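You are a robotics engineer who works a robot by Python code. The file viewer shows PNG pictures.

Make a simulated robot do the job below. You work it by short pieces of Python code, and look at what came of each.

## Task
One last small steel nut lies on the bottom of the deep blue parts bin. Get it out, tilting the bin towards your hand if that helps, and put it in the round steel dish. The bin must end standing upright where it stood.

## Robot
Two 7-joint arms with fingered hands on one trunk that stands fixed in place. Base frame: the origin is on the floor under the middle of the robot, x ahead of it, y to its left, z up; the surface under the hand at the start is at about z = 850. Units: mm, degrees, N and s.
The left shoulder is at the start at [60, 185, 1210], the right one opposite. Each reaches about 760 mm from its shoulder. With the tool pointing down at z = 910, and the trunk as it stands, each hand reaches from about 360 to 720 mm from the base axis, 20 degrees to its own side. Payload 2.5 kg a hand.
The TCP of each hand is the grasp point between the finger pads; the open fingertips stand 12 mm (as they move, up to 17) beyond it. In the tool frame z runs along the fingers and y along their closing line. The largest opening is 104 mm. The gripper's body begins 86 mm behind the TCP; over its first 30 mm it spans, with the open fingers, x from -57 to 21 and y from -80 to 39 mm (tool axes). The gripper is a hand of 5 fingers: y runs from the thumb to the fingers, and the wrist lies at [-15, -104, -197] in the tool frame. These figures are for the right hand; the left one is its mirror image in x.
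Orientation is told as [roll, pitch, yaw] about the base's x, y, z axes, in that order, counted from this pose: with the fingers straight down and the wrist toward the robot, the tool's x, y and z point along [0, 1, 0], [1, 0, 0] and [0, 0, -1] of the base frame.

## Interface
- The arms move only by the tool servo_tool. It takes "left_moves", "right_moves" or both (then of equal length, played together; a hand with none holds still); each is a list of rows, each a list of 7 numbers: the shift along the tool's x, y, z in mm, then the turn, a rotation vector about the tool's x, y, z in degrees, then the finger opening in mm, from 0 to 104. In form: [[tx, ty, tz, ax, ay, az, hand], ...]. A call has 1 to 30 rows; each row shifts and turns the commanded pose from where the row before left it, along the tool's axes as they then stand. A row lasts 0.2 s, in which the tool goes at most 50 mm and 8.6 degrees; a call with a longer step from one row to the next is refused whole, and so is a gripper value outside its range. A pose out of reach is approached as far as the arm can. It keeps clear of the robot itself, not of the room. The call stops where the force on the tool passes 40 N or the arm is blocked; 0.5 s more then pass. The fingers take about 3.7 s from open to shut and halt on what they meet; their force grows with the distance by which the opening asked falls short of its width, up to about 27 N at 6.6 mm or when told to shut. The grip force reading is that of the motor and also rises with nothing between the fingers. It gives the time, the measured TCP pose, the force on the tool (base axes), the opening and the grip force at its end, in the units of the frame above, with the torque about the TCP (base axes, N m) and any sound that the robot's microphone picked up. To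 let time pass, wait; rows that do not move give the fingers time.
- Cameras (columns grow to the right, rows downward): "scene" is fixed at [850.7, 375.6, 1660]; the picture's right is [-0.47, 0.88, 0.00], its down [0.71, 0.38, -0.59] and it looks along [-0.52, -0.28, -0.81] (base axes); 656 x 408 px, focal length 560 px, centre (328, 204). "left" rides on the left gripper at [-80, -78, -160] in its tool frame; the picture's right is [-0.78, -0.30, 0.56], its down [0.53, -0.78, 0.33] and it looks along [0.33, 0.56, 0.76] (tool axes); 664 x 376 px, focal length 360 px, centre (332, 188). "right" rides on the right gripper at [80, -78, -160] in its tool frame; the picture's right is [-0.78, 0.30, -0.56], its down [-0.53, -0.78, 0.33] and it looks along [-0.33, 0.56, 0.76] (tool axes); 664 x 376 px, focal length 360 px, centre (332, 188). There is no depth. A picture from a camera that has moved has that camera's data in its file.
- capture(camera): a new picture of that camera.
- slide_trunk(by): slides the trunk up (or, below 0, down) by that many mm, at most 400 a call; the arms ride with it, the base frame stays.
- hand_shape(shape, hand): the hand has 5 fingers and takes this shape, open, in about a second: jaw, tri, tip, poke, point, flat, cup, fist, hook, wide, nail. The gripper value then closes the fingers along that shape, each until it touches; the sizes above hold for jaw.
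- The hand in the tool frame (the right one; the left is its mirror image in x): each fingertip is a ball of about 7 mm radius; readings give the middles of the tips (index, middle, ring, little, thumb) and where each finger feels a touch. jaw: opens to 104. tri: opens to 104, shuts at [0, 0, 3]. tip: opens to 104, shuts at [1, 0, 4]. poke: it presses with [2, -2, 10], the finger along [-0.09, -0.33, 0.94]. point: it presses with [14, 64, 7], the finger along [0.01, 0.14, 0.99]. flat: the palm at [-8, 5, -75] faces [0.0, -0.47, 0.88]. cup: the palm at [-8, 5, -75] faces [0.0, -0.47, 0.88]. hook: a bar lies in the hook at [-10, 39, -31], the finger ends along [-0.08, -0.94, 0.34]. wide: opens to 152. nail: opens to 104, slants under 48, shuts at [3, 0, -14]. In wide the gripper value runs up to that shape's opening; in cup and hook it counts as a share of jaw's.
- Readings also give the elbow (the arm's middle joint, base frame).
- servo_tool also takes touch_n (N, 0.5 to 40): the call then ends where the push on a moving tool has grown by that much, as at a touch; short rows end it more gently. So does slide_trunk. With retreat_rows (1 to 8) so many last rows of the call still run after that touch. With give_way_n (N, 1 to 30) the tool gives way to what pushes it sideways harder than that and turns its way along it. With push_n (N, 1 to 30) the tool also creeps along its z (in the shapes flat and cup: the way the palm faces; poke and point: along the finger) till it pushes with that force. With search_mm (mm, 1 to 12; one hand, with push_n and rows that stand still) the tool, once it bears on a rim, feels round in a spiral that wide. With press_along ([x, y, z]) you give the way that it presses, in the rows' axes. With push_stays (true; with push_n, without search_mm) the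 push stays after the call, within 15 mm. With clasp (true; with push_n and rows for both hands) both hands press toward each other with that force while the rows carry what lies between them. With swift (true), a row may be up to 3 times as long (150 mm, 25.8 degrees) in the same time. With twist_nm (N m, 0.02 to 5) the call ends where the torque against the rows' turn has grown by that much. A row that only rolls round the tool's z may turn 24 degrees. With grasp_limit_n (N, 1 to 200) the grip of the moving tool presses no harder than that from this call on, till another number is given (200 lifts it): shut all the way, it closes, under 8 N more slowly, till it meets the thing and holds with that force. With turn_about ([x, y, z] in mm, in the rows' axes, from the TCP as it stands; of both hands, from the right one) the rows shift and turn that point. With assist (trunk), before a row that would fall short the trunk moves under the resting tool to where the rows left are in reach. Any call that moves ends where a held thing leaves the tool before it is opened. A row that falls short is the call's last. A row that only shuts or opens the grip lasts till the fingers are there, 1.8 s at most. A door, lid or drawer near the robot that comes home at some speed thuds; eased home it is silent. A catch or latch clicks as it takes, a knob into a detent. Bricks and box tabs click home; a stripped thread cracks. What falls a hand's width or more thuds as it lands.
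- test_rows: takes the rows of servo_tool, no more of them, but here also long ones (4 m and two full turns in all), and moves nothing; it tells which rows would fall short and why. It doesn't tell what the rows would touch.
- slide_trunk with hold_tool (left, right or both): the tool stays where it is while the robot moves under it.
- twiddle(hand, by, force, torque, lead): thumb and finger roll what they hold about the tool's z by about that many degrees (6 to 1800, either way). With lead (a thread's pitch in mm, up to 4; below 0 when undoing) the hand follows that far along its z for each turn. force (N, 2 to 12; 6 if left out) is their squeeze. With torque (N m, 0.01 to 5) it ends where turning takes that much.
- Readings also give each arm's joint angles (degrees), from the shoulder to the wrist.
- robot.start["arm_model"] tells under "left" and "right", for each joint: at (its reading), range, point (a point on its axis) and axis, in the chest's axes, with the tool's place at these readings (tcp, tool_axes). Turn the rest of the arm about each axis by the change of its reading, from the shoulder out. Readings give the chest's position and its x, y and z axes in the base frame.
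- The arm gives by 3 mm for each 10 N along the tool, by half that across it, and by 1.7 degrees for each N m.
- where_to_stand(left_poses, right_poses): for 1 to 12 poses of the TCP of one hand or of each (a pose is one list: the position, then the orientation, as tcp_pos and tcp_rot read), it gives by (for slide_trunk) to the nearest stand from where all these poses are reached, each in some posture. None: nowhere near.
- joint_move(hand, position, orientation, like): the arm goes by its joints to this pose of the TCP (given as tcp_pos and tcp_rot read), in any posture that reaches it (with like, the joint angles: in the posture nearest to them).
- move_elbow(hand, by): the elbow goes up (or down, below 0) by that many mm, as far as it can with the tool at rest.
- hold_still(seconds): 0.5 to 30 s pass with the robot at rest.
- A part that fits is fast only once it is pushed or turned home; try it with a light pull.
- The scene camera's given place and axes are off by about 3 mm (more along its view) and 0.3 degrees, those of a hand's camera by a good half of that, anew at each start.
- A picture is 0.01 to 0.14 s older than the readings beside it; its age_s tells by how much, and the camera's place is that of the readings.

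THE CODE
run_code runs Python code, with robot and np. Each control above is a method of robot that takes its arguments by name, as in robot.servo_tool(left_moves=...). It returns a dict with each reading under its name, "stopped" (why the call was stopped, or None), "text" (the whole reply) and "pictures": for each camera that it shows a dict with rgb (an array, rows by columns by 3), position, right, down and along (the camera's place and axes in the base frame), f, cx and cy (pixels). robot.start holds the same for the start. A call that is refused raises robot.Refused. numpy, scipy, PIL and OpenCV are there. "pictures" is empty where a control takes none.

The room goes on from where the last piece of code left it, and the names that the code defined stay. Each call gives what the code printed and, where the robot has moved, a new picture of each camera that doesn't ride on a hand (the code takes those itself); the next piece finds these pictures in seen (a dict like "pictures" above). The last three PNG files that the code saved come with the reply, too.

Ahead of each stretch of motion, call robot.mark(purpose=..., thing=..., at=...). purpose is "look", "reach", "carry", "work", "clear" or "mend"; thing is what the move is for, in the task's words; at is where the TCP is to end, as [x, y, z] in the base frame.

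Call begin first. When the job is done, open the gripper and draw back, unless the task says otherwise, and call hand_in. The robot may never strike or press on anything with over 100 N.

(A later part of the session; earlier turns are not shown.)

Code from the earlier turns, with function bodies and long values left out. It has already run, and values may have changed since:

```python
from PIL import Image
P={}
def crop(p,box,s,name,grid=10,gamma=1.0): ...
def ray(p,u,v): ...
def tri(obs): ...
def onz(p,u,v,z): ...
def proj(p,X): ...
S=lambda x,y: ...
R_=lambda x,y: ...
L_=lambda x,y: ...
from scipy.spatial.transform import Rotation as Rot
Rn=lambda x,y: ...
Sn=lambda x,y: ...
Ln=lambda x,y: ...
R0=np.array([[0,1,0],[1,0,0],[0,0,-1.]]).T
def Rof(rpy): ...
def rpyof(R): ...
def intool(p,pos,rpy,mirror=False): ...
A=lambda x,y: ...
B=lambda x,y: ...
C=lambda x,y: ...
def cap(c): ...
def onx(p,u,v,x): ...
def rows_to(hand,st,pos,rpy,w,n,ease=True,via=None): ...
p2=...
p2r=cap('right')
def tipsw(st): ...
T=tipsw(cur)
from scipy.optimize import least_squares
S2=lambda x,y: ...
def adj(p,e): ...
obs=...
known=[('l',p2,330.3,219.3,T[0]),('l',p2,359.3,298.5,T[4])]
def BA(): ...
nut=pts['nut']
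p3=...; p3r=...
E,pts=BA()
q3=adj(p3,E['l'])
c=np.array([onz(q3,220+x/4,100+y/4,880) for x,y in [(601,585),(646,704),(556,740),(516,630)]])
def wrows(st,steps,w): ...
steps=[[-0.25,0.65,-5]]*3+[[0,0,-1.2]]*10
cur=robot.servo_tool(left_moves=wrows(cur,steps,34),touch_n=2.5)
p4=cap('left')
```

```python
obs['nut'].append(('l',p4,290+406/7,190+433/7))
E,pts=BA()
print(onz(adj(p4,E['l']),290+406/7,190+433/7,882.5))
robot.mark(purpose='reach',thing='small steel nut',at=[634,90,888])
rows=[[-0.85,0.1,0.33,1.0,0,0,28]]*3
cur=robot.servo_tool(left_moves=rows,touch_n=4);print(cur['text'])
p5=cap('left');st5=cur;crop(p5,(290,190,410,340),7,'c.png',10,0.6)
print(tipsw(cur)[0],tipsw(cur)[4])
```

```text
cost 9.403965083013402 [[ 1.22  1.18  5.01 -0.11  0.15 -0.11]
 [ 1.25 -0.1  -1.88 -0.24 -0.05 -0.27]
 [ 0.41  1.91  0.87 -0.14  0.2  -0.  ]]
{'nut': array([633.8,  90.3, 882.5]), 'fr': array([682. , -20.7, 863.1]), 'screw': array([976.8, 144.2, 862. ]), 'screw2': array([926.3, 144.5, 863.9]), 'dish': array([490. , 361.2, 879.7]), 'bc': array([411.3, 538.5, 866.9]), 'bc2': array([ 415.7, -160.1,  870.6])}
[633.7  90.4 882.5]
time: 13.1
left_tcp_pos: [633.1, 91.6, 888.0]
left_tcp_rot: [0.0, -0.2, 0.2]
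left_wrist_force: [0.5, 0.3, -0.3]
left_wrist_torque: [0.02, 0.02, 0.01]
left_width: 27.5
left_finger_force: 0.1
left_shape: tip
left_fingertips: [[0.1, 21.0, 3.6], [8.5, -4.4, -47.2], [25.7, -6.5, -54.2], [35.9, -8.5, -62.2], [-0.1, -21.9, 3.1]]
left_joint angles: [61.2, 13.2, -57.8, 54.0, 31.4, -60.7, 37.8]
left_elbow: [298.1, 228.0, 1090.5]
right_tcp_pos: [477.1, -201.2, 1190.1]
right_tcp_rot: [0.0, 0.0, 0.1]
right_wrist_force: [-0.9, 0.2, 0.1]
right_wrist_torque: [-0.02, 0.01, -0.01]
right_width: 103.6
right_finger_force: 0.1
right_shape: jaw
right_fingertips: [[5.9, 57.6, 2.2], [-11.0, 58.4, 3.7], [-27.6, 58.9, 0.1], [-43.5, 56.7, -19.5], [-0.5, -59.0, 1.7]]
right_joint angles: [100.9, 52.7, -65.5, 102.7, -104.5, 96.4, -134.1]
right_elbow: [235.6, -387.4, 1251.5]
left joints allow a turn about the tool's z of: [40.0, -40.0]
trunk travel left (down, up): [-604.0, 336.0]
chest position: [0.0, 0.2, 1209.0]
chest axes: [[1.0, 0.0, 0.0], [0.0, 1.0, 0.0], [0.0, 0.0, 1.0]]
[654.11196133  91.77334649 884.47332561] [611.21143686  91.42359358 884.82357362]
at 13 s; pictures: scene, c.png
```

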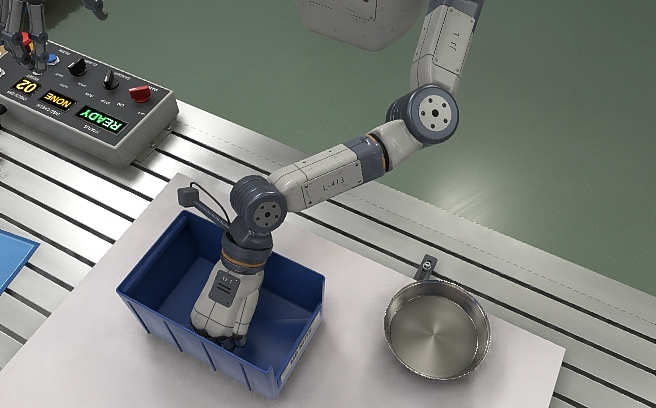

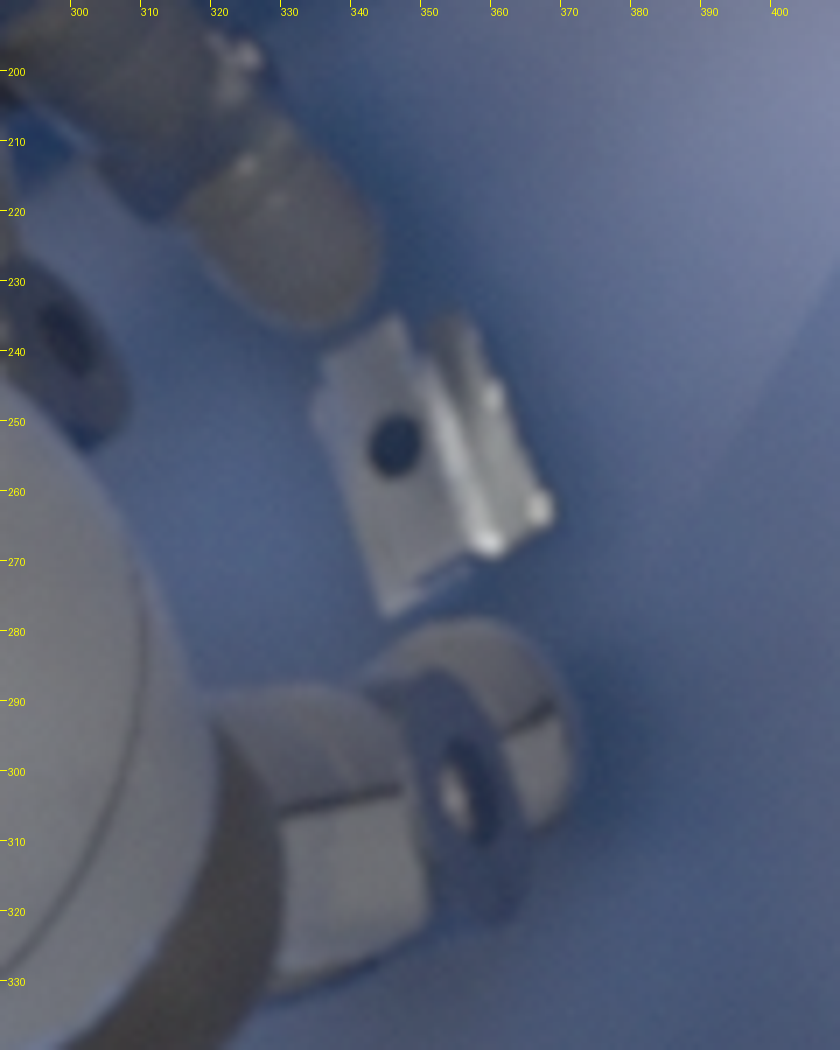

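```python
robot.mark(purpose='reach',thing='small steel nut',at=[634,90.5,887])
cur=robot.servo_tool(left_moves=[[-0.5,0.6,0,0,0,0,0]]+[[0,0,0,0,0,0,0]]*3,grasp_limit_n=5,push_n=2.5);print(cur['text'])
p6=cap('left');st6=cur;crop(p6,(290,190,410,340),7,'c.png',10,0.6)
```

```text
time: 15.0
left_tcp_pos: [633.8, 88.8, 887.2]
left_tcp_rot: [-0.1, -0.3, 0.1]
left_wrist_force: [-0.4, -0.7, 2.1]
left_mean force: [-0.73, -0.15, 2.85]
left_wrist_torque: [-0.02, 0.01, -0.05]
left_width: 13.9
left_finger_force: 5.4
left_shape: tip
left_fingertips: [[0.1, 13.9, 3.8], [8.0, -3.4, -56.6], [24.8, -5.6, -64.3], [36.5, -6.4, -68.4], [-0.6, -15.6, 2.8]]
left_touch: [[-0.8, 11.1, 6.4], -, -, -, [0.9, -11.0, 4.0]]
left_joint angles: [61.2, 13.1, -57.9, 53.7, 31.3, -60.4, 37.8]
left_elbow: [298.1, 228.0, 1090.5]
right_tcp_pos: [476.8, -201.3, 1190.2]
right_tcp_rot: [0.0, 0.0, 0.1]
right_wrist_force: [0.5, 0.1, -0.4]
right_mean force: [0.08, 0.03, -0.04]
right_wrist_torque: [-0.02, 0.0, -0.01]
right_width: 103.6
right_finger_force: 0.0
right_shape: jaw
right_fingertips: [[5.9, 57.6, 2.2], [-11.0, 58.4, 3.7], [-27.6, 58.9, 0.1], [-43.5, 56.7, -19.5], [-0.5, -59.0, 1.7]]
right_joint angles: [100.9, 52.7, -65.5, 102.7, -104.5, 96.4, -134.1]
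right_elbow: [235.6, -387.4, 1251.5]
left joints allow a turn about the tool's z of: [40.0, -40.0]
trunk travel left (down, up): [-604.0, 336.0]
chest position: [-0.3, 0.1, 1209.1]
chest axes: [[1.0, 0.0, 0.0003], [0.0, 1.0, 0.0001], [-0.0003, -0.0001, 1.0]]
at 15 s; pictures: scene, c.png
```

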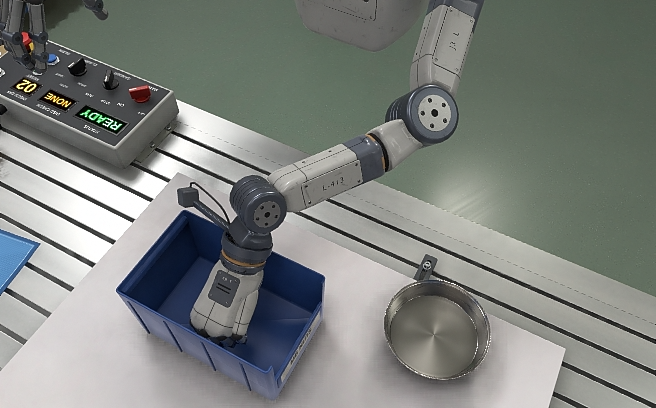

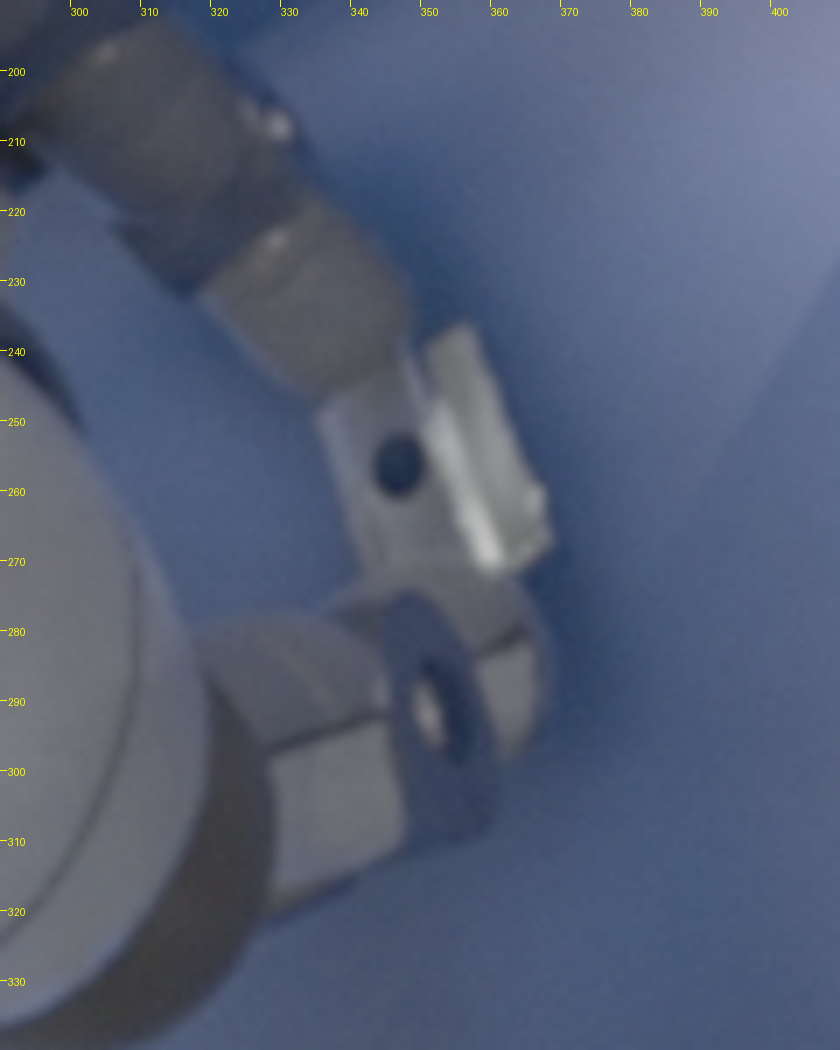

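```python
robot.mark(purpose='carry',thing='small steel nut',at=[630,89,943])
cur=robot.servo_tool(left_moves=[[0,0,-8,0,0,0,0]]*2+[[0,-0.8,-8,0,0,0,0]]*5);print(cur['text'])
p7=cap('left');st7=cur;crop(p7,(290,190,410,340),7,'c.png',10,0.6)
# dish rim fit
ql=adj(P['left'],E['l']);qs=adj(P['scene'],E['s'])
rl=[L_(*a)[1:] for a in [(295,680),(530,900),(270,1132),(50,905),(130,738),(455,742),(445,1080),(115,1060)]]
rs=[(x/2,y/2) for x,y in [(768,650),(983,668),(868,558),(886,762)]]
def f(v):
    out=[]
    for q,l in((ql,rl),(qs,rs)):
        for u in l:
            o,d=ray(q,*u);x=o+d*(v[2]-o[2])/d[2];out.append(np.linalg.norm(x[:2]-v[:2])-v[3])
    return out
s=least_squares(f,[490,360,915,70]);print('rim',s.x.round(1),np.round(s.fun,1))
```

```text
time: 16.9
left_tcp_pos: [628.9, 92.9, 942.0]
left_tcp_rot: [0.0, -0.2, 0.2]
left_wrist_force: [0.6, -0.3, -0.6]
left_wrist_torque: [0.0, 0.01, 0.05]
left_width: 12.6
left_finger_force: 4.8
left_shape: tip
left_fingertips: [[-1.4, 10.0, 3.1], [8.0, -3.4, -56.6], [24.7, -5.0, -64.4], [36.5, -6.4, -68.4], [0.1, -11.6, 2.0]]
left_touch: [[0.1, 4.9, 5.2], -, -, -, [3.4, -13.5, 10.2]]
left_joint angles: [64.6, 15.8, -55.5, 61.8, 33.3, -69.6, 37.6]
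left_elbow: [301.4, 240.1, 1106.9]
right_tcp_pos: [477.1, -201.2, 1190.0]
right_tcp_rot: [0.0, 0.0, 0.1]
right_wrist_force: [-1.2, 0.3, 0.1]
right_wrist_torque: [-0.04, -0.01, -0.01]
right_width: 103.6
right_finger_force: 0.0
right_shape: jaw
right_fingertips: [[5.9, 57.6, 2.2], [-11.0, 58.4, 3.7], [-27.6, 58.9, 0.1], [-43.5, 56.7, -19.5], [-0.5, -59.0, 1.7]]
right_joint angles: [100.9, 52.7, -65.5, 102.7, -104.5, 96.4, -134.1]
right_elbow: [235.6, -387.4, 1251.5]
left joints allow a turn about the tool's z of: [50.0, -50.0]
trunk travel left (down, up): [-604.0, 336.0]
chest position: [0.0, 0.2, 1209.0]
chest axes: [[1.0, 0.0, 0.0], [0.0, 1.0, 0.0], [0.0, 0.0, 1.0]]
rim [490.  360.9 909.8  75.5] [-0.5  0.5 -0.9 -0.3  1.  -1.1  1.2 -2.3 -0.9  1.   1.   1.3]
at 17 s; pictures: scene, c.png
```

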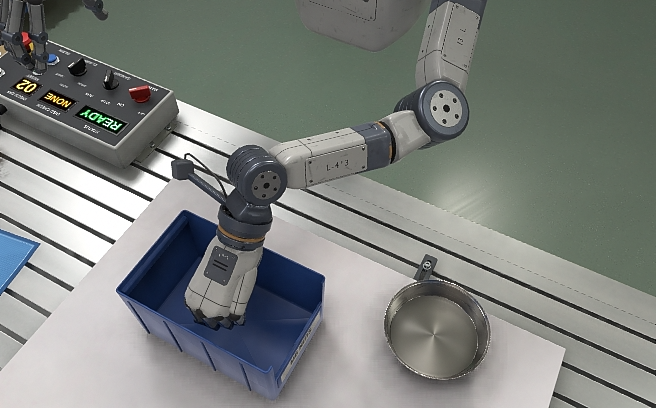

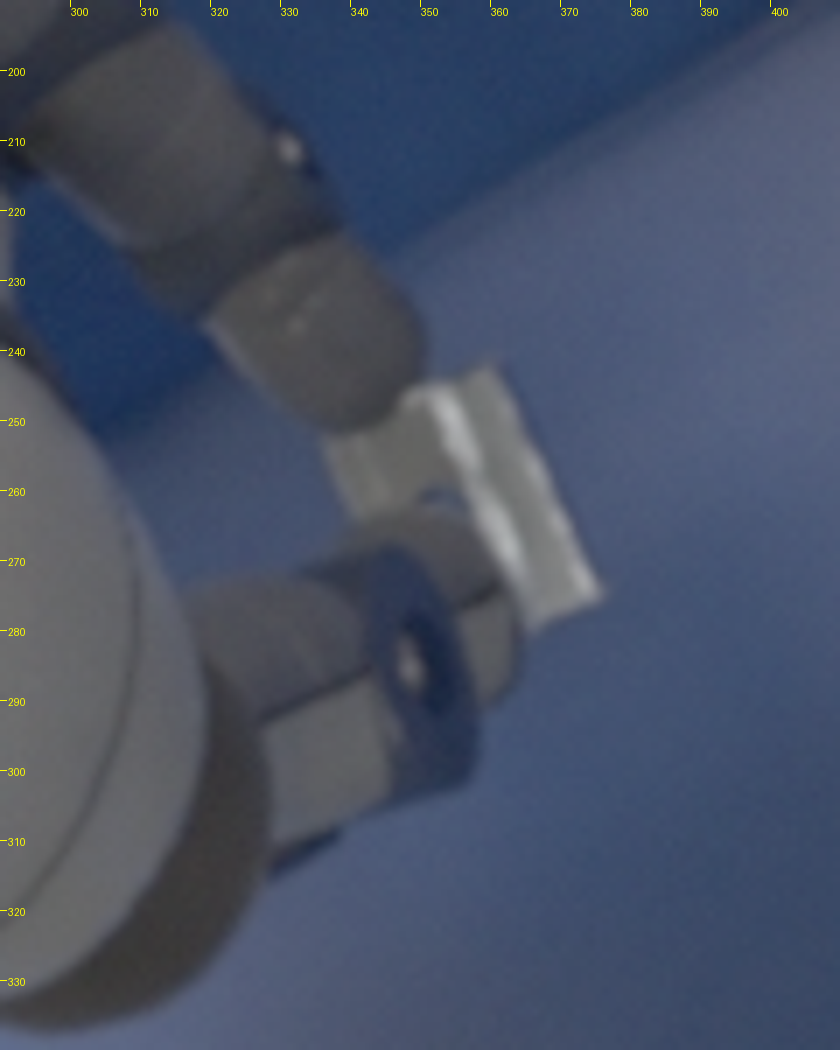

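```python
r=robot.hold_still(seconds=1.5)
for k in ('left_width','left_finger_force','left_fingertips','left_touch'):print(k,r.get(k))
p8=cap('left')
a=crop(p7,(310,210,400,320),7,'c.png',10,0.6);b=crop(p8,(310,210,400,320),7,'c.png',10,0.6)
im=Image.new('RGB',(a.width*2,a.height));im.paste(a,(0,0));im.paste(b,(a.width,0));im.save('c.png')
```

```text
left_width 13.0
left_finger_force 5.0
left_fingertips [[-1.4, 10.0, 3.1], [8.0, -3.4, -56.6], [24.7, -5.0, -64.4], [36.5, -6.4, -68.4], [-0.7, -12.4, 2.1]]
left_touch [[-1.2, 4.7, 4.3], None, None, None, [2.1, -13.5, 9.0]]
at 18 s; pictures: scene, c.png
```

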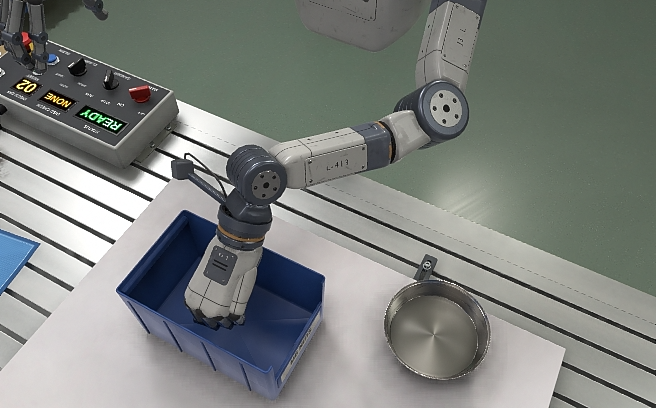

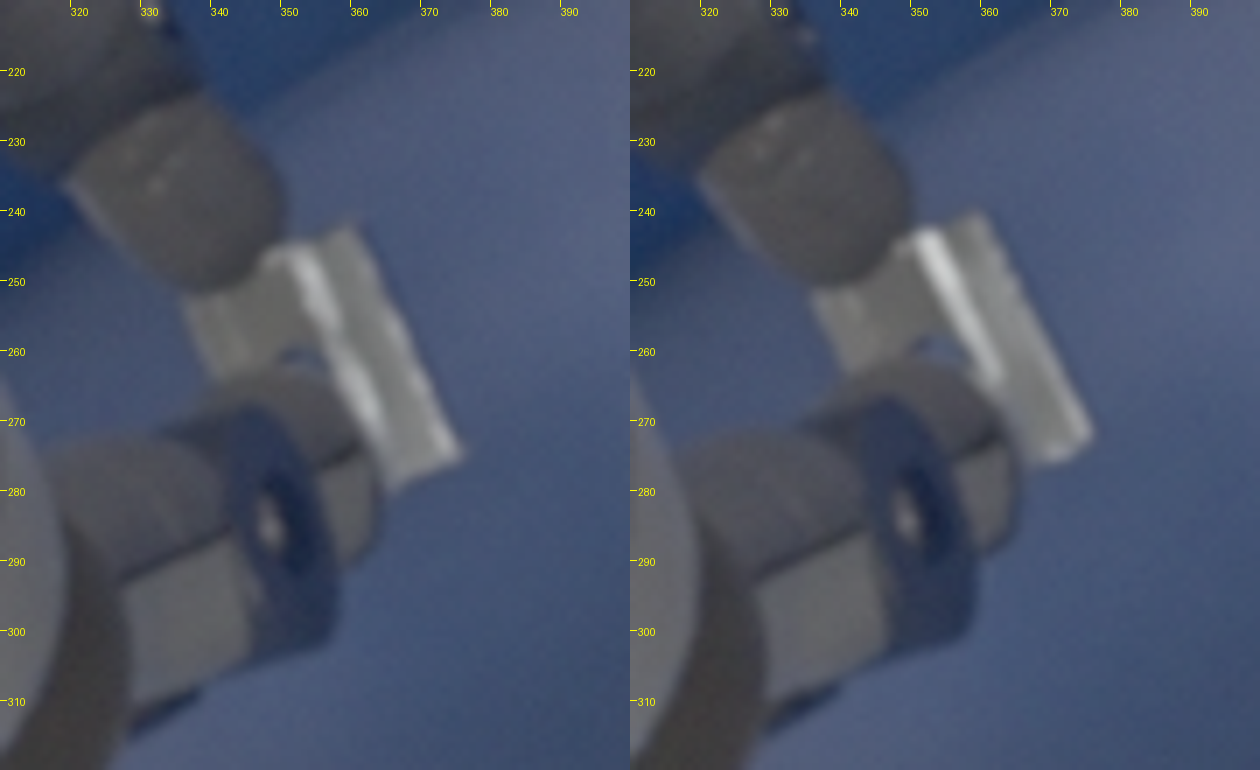

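```python
r=robot.hold_still(seconds=1.0)
for k in ('left_width','left_finger_force','left_fingertips','left_touch'):print(k,r.get(k))
p9=cap('left')
a=crop(p8,(310,210,400,320),7,'c.png',10,0.6);b=crop(p9,(310,210,400,320),7,'c.png',10,0.6)
im=Image.new('RGB',(a.width*2,a.height));im.paste(a,(0,0));im.paste(b,(a.width,0));im.save('c.png')
cur=r
lr=rows_to('left',cur,[492,360,915],[0,0,0],0,20,via=[[622,95,1060],[615,250,1090],[492,360,1060]])
print(max(np.linalg.norm(x[:3]) for x in lr))
pp=np.array(cur['left_tcp_pos'])
for x in lr: pp=pp+R0@x[:3];print(pp.round())
print(robot.test_rows(left_moves=lr+[[0,0,30,0,0,0,0]])['text'])
```

```text
left_width 13.0
left_finger_force 4.9
left_fingertips [[-1.4, 10.0, 3.1], [8.0, -3.4, -56.6], [24.7, -5.0, -64.4], [36.5, -6.4, -68.4], [-0.7, -12.4, 2.1]]
left_touch [[-0.6, 4.6, 5.3], None, None, None, [2.4, -12.7, 9.5]]
34.86258861814632
[629.  93. 945.]
[628.  93. 953.]
[627.  96. 966.]
[626. 101. 982.]
[ 624.  111. 1000.]
[ 620.  127. 1018.]
[ 614.  148. 1033.]
[ 606.  175. 1046.]
[ 594.  205. 1053.]
[ 580.  236. 1055.]
[ 564.  266. 1051.]
[ 546.  294. 1041.]
[ 530.  317. 1026.]
[ 516.  335. 1007.]
[506. 347. 986.]
[499. 354. 964.]
[495. 358. 945.]
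[493. 360. 929.]
[493. 360. 919.]
[493. 360. 915.]
every row is in reach
left fingertips at the last pose, as now bent (base frame): [[503.0, 357.0, 884.0], [490.0, 366.0, 944.0], [488.0, 383.0, 951.0], [487.0, 395.0, 956.0], [481.0, 357.0, 885.0]]
at 19 s; pictures: scene, c.png
```

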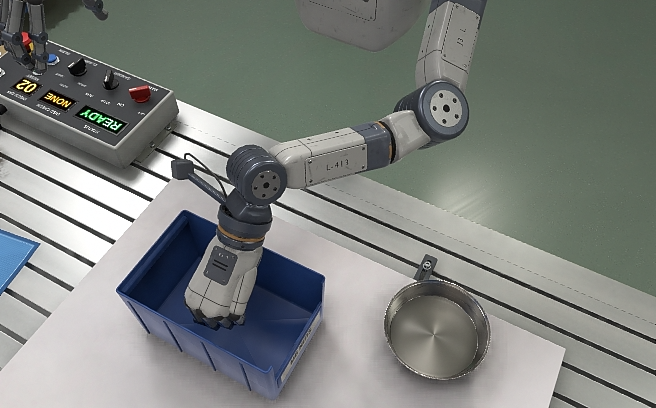

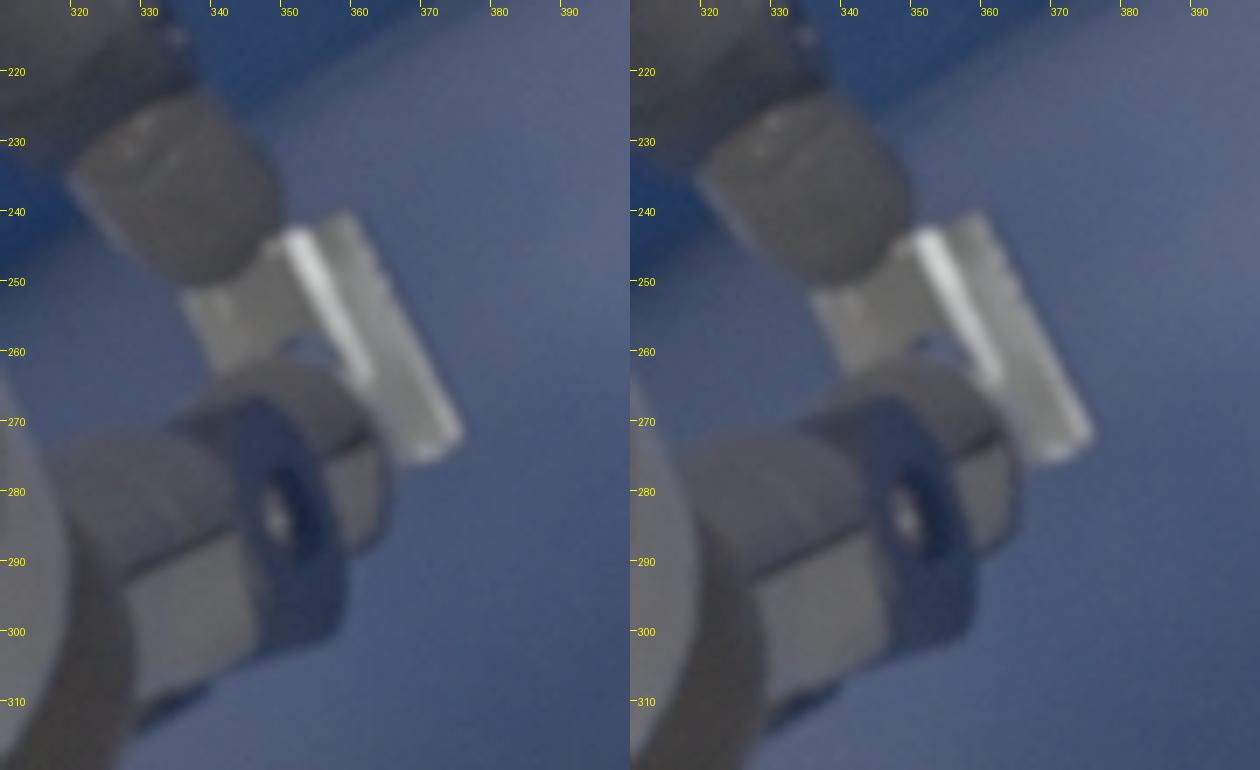

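```python
robot.mark(purpose='carry',thing='small steel nut',at=[492,360,893])
lr=rows_to('left',cur,[492,361,908],[0,0,0],0,22,via=[[622,95,1060],[615,250,1085],[492,361,1055]])
cur=robot.servo_tool(left_moves=lr);print(cur['text'])
p10=cap('left');crop(p10,(0,0,664,376),2,'c.png',50,0.9)
```

```text
time: 21.4
left_tcp_pos: [603.5, 173.0, 1045.3]
left_tcp_rot: [0.0, -0.3, 0.1]
left_wrist_force: [0.3, 0.2, 0.4]
left_wrist_torque: [-0.01, -0.02, -0.01]
left_width: 2.9
left_finger_force: 0.1
left_shape: tip
left_fingertips: [[-1.0, 8.8, 4.2], [8.6, -4.7, -47.2], [24.8, -6.6, -55.6], [37.0, -8.3, -61.7], [0.1, -8.7, 2.3]]
left_joint angles: [70.4, 30.1, -48.7, 76.6, 43.8, -82.9, 31.4]
left_elbow: [291.0, 304.1, 1139.8]
right_tcp_pos: [476.9, -201.1, 1190.2]
right_tcp_rot: [0.0, 0.0, 0.1]
right_wrist_force: [-1.2, 0.7, 0.0]
right_wrist_torque: [0.02, 0.0, 0.03]
right_width: 103.6
right_finger_force: 0.1
right_shape: jaw
right_fingertips: [[5.9, 57.6, 2.2], [-11.0, 58.4, 3.7], [-27.6, 58.9, 0.1], [-43.5, 56.7, -19.5], [-0.5, -59.0, 1.7]]
right_joint angles: [100.9, 52.7, -65.5, 102.7, -104.4, 96.4, -134.1]
right_elbow: [235.6, -387.4, 1251.5]
left joints allow a turn about the tool's z of: [60.0, -80.0]
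trunk travel left (down, up): [-604.0, 336.0]
chest position: [-0.2, 0.4, 1209.0]
chest axes: [[1.0, -0.0001, 0.0002], [0.0001, 1.0, -0.0002], [-0.0002, 0.0002, 1.0]]
heard: thud
stopped in row 9 (left hand): the held thing left the tool; the commanded pose is now the measured one
at 22 s; pictures: scene, c.png
```

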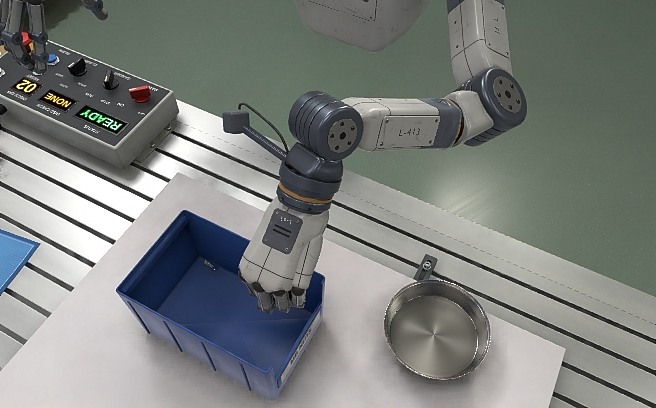

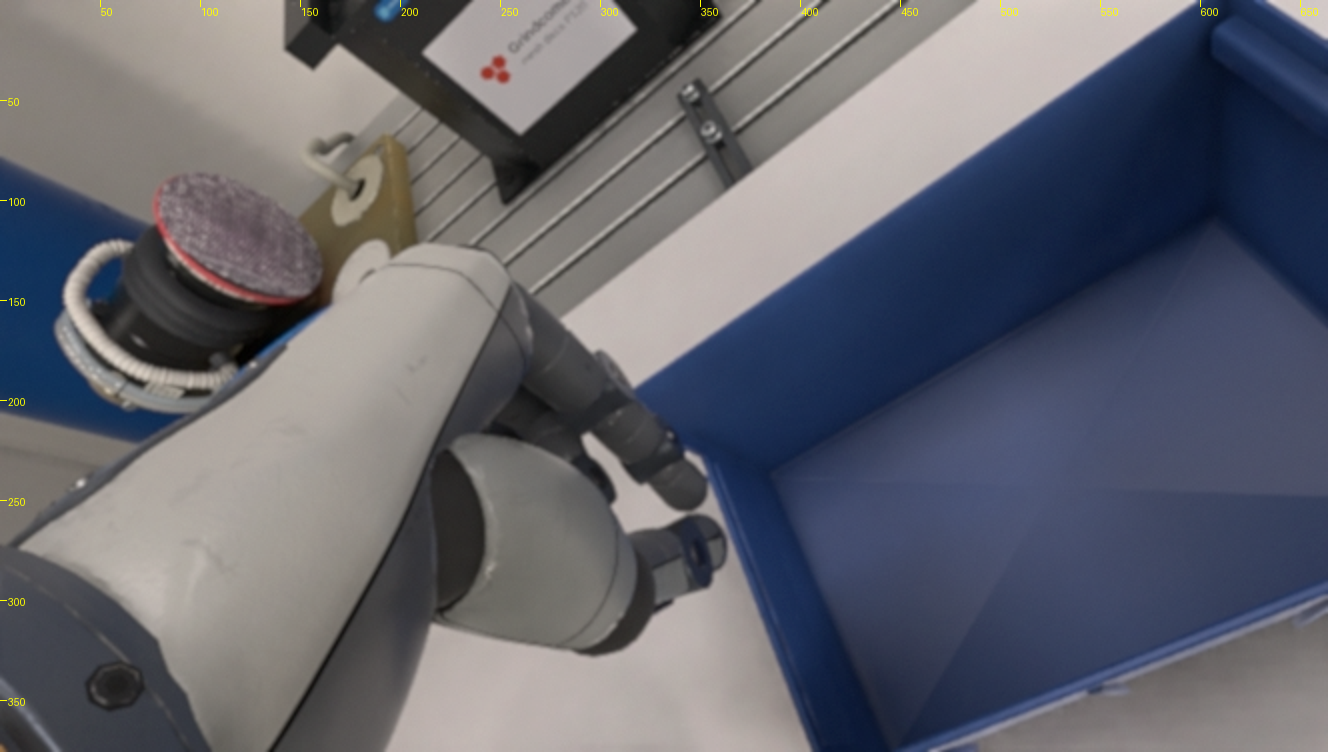

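```python
st10=cur
ps=[cap('scene') for i in range(8)];p10s=dict(ps[0]);p10s['rgb']=np.mean([p['rgb'] for p in ps],0).astype(np.uint8)
p10r=cap('right')
crop(p10s,(185,245,235,285),20,'a.png',5,0.6)
crop(p10s,(100,195,340,408),5,'b.png',20,0.7)
crop(p10r,(0,0,200,200),5,'c.png',20,0.7)
print(onz(adj(p10s,E['s']),210,265,880))
```

```text
[548.5   5.9 880. ]
at 22 s; pictures: a.png, b.png, c.png
```

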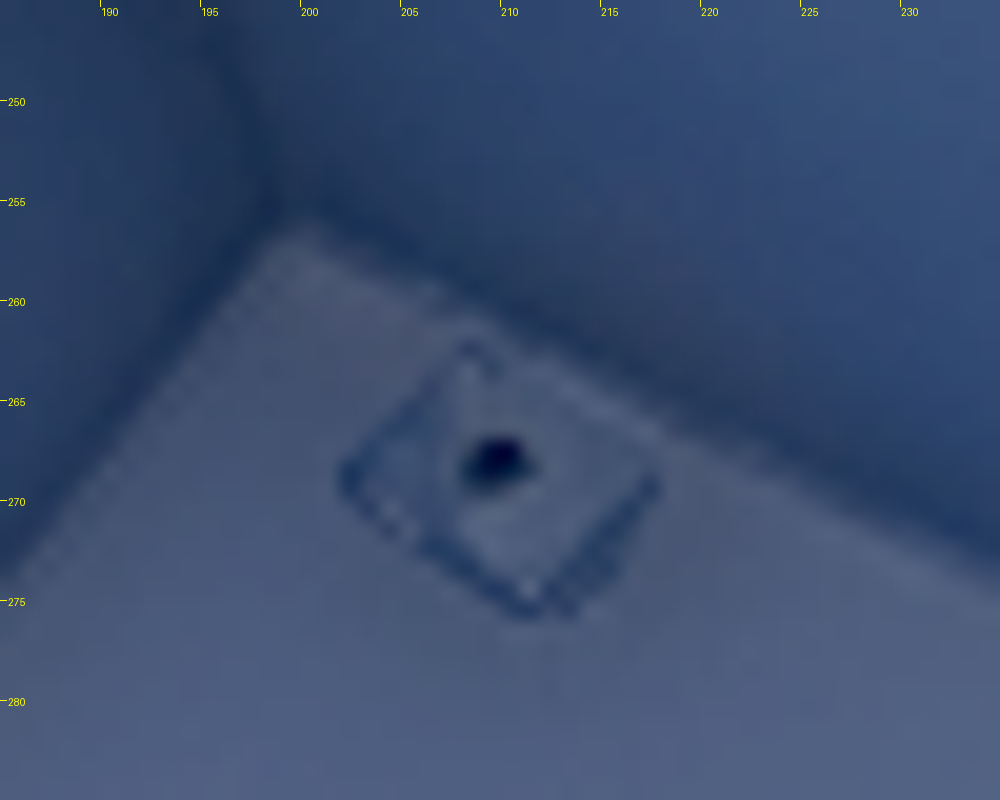

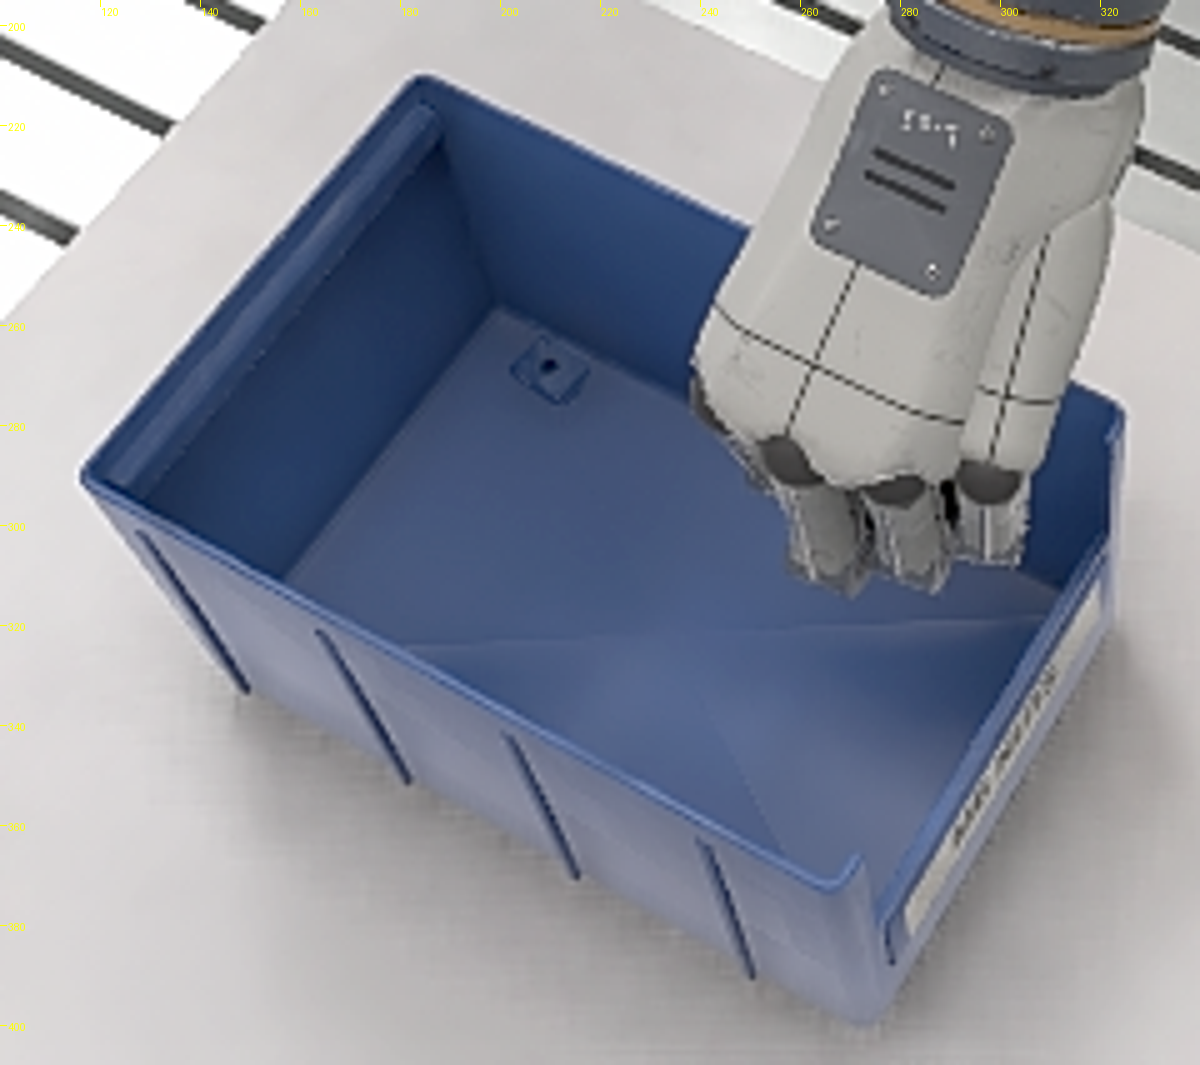

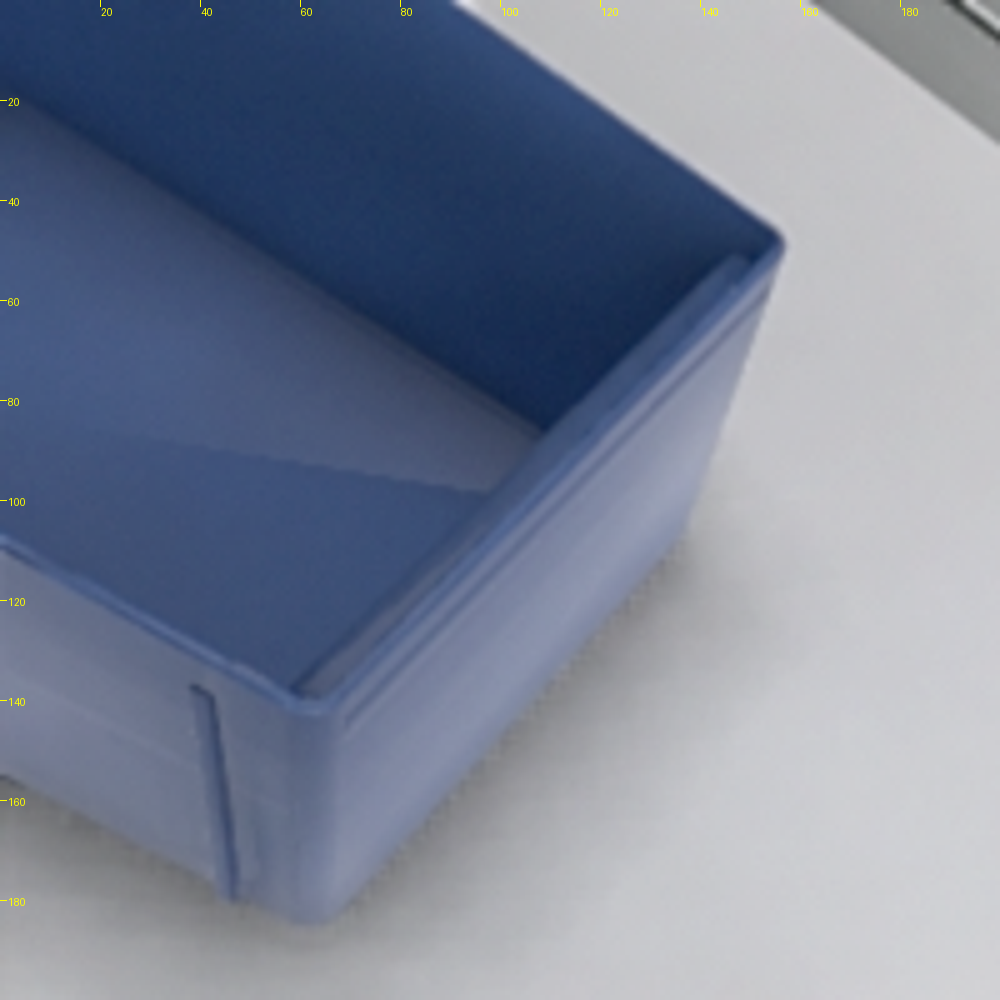

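```python
qs=adj(p10s,E['s'])
N=lambda x,y:(qs,185+x/20,245+y/20)
print('hole',onz(*N(498,465),882.5))
c=np.array([onz(*N(*a),882.5) for a in [(347,478),(470,345),(655,470),(530,603)]]);print(c)
for i in range(4):
    d=c[(i+1)%4]-c[i];print('  ',np.linalg.norm(d).round(1),np.degrees(np.arctan2(d[1],d[0])).round(1))
print('floor corner',onz(*N(290,205),875.5),onz(*N(1000,585),875.5),onz(*N(0,575),875.5))
print('old nut by scene',onz(qs,*Sn(437,440)[1:],882.5))
qr=adj(P['right'],E['r']);qr2=adj(p10r,E['r']);ql2=adj(p2,E['l'])
print('top near right',tri([(qs,)+S(419,72)[1:],(qr,)+R_(900,1012)[1:],(qr2,316/5,716/5)]))
print('top far right',tri([(qs,)+S(80,477)[1:],(qr,)+R_(1120,569)[1:],(qr2,788/5,240/5),(ql2,501,95)]))
print('ledge near',tri([(qs,)+S(443,120)[1:],(qr,)+R_(862,985)[1:]]),'ledge far',tri([(qr,)+R_(1072,574)[1:],(qr2,735/5,255/5),(ql2,497,117)]))
print('rim near inner',onz(qr,*R_(400,770)[1:],997),onz(qr,*R_(400,783)[1:],997))
```

```text
hole [554.3  10.4 882.5]
[[5.609e+02 6.000e-01 8.825e+02]
 [5.465e+02 2.200e+00 8.825e+02]
 [5.488e+02 2.150e+01 8.825e+02]
 [5.632e+02 1.970e+01 8.825e+02]]
   14.5 173.7
   19.4 83.2
   14.5 -7.1
   19.2 -96.9
floor corner [540.  -21.5 875.5] [541.7  48.  875.5] [578.3 -21.6 875.5]
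old nut by scene [633.8  90.2 882.5]
top near right (array([536.1, -25.6, 995.3]), [0.4, 0.8, 0.6])
top far right (array([682. , -25.5, 994.4]), [0.2, 0.8, 0.4, 0.3])
ledge near (array([541.2, -16.1, 984.5]), [0.5, 0.5]) ledge far (array([678.6, -17. , 982.9]), [1.3, 0.7, 1.0])
rim near inner [533.9  94.3 997. ] [531.6  92.8 997. ]
at 22 s; pictures: none, as the robot has not moved
```

```python
def Rypl(yaw,pitch,lean): # pitch>0: wrist up/forward ; lean>0: wrist toward tool -x
    return Rof([0,0,yaw])@Rot.from_euler('y',lean,degrees=True).as_matrix()@Rot.from_euler('x',pitch,degrees=True).as_matrix()
def onerow(st,pos,R,w):
    Ra=Rof(st['left_tcp_rot']);return [*map(float,Ra.T@(np.array(pos)-st['left_tcp_pos'])),*map(float,np.degrees(Rot.from_matrix(Ra.T@R).as_rotvec())),w]
for tipo,ypl in [((-14,64,7),(-90,0,0)),((-14,64,7),(-88,0,1)),((-14,64,7),(-85,10,0)),((-14,64,7),(-80,20,-2)),((-1,9,10),(-90,-8,-7)),((-1,9,10),(-85,-8,-8))]:
    R=Rypl(*ypl);pos=np.array([555,12,882])-R@np.array(tipo)
    w=pos+R@[15,-104,-197]
    print(ypl,pos.round(),w.round(),np.hypot(w[0]-60,w[1]-185).round())
    print('  ',robot.where_to_stand(left_poses=[[*map(float,pos),*map(float,rpyof(R))]])['text'])
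    print('  ',robot.test_rows(left_moves=[onerow(cur,pos,R,10)])['text'])
```

```text
(-90, 0, 0) [569.  76. 889.] [ 584.  180. 1086.] 524.0
   by: None
   left hand would fall short: row 1 (row 1: the arm is stretched; short by 8.0 mm and 4.0 degrees; the last pose is in reach with the trunk moved by -50.0 mm; with assist the robot looks for a place from which the rows are in reach)
left fingertips at the last pose, as now bent (base frame): [[569.0, 70.0, 884.0], [579.0, 79.0, 935.0], [596.0, 82.0, 943.0], [608.0, 83.0, 949.0], [571.0, 82.0, 885.0]]
(-88, 0, 1) [567.  76. 889.] [ 575.  181. 1086.] 515.0
   by: None
   every row is in reach
left fingertips at the last pose, as now bent (base frame): [[567.0, 70.0, 884.0], [575.0, 79.0, 935.0], [592.0, 83.0, 943.0], [604.0, 84.0, 949.0], [568.0, 82.0, 885.0]]
(-85, 10, 0) [564.  75. 900.] [ 573.  144. 1112.] 514.0
   by: None
   every row is in reach
left fingertips at the last pose, as now bent (base frame): [[564.0, 69.0, 894.0], [574.0, 70.0, 946.0], [590.0, 73.0, 954.0], [602.0, 74.0, 960.0], [565.0, 81.0, 897.0]]
(-80, 20, -2) [560.  71. 910.] [ 577.  105. 1130.] 523.0
   by: None
   every row is in reach
left fingertips at the last pose, as now bent (base frame): [[560.0, 66.0, 903.0], [573.0, 60.0, 954.0], [590.0, 63.0, 962.0], [602.0, 64.0, 967.0], [560.0, 78.0, 908.0]]
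(-90, -8, -7) [557.  22. 890.] [ 594.  153. 1068.] 535.0
   by: None
   left hand would fall short: row 1 (row 1: the arm is stretched; short by 24.0 mm and 10.0 degrees; no clear posture reaches the last pose from here; it does with the tool turned by [21.0, -21.0, 0.0] degrees about the base axes; with assist the robot looks for a place from which the rows are in reach)
left fingertips at the last pose, as now bent (base frame): [[556.0, 16.0, 886.0], [572.0, 32.0, 934.0], [590.0, 36.0, 939.0], [603.0, 37.0, 943.0], [558.0, 28.0, 885.0]]
(-85, -8, -8) [556.  22. 890.] [ 585.  156. 1067.] 526.0
   by: None
   left hand would fall short: row 1 (row 1: the arm is stretched; short by 14.0 mm and 6.0 degrees; the last pose is in reach with the trunk moved by -100.0 mm; with assist the robot looks for a place from which the rows are in reach)
left fingertips at the last pose, as now bent (base frame): [[556.0, 15.0, 886.0], [571.0, 33.0, 933.0], [589.0, 38.0, 939.0], [601.0, 41.0, 943.0], [557.0, 28.0, 885.0]]
at 22 s; pictures: scene
```

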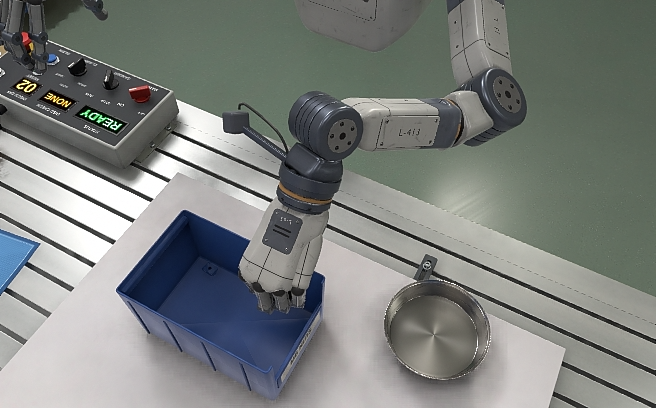

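```python
robot.mark(purpose='mend',thing='small steel nut',at=[564,75,900])
cur=robot.hand_shape(shape='point',hand='left')
for k in ('left_tcp_pos','left_tcp_rot','left_width','left_fingertips'):print(k,cur.get(k))
p11=cap('left');p11s=cap('scene');st11=cur
crop(p11,(160,100,420,376),4,'c.png',20,0.8);crop(p11s,(220,160,350,340),6,'b.png',10,0.8)
```

```text
left_tcp_pos [603.6, 173.1, 1045.1]
left_tcp_rot [0.0, -0.2, 0.2]
left_width 0.0
left_fingertips [[-14.8, 65.9, -2.3], [10.6, -7.7, -55.0], [25.1, -10.2, -59.6], [37.6, -10.0, -61.3], [-17.7, 32.9, -27.3]]
at 23 s; pictures: scene, c.png, b.png
```

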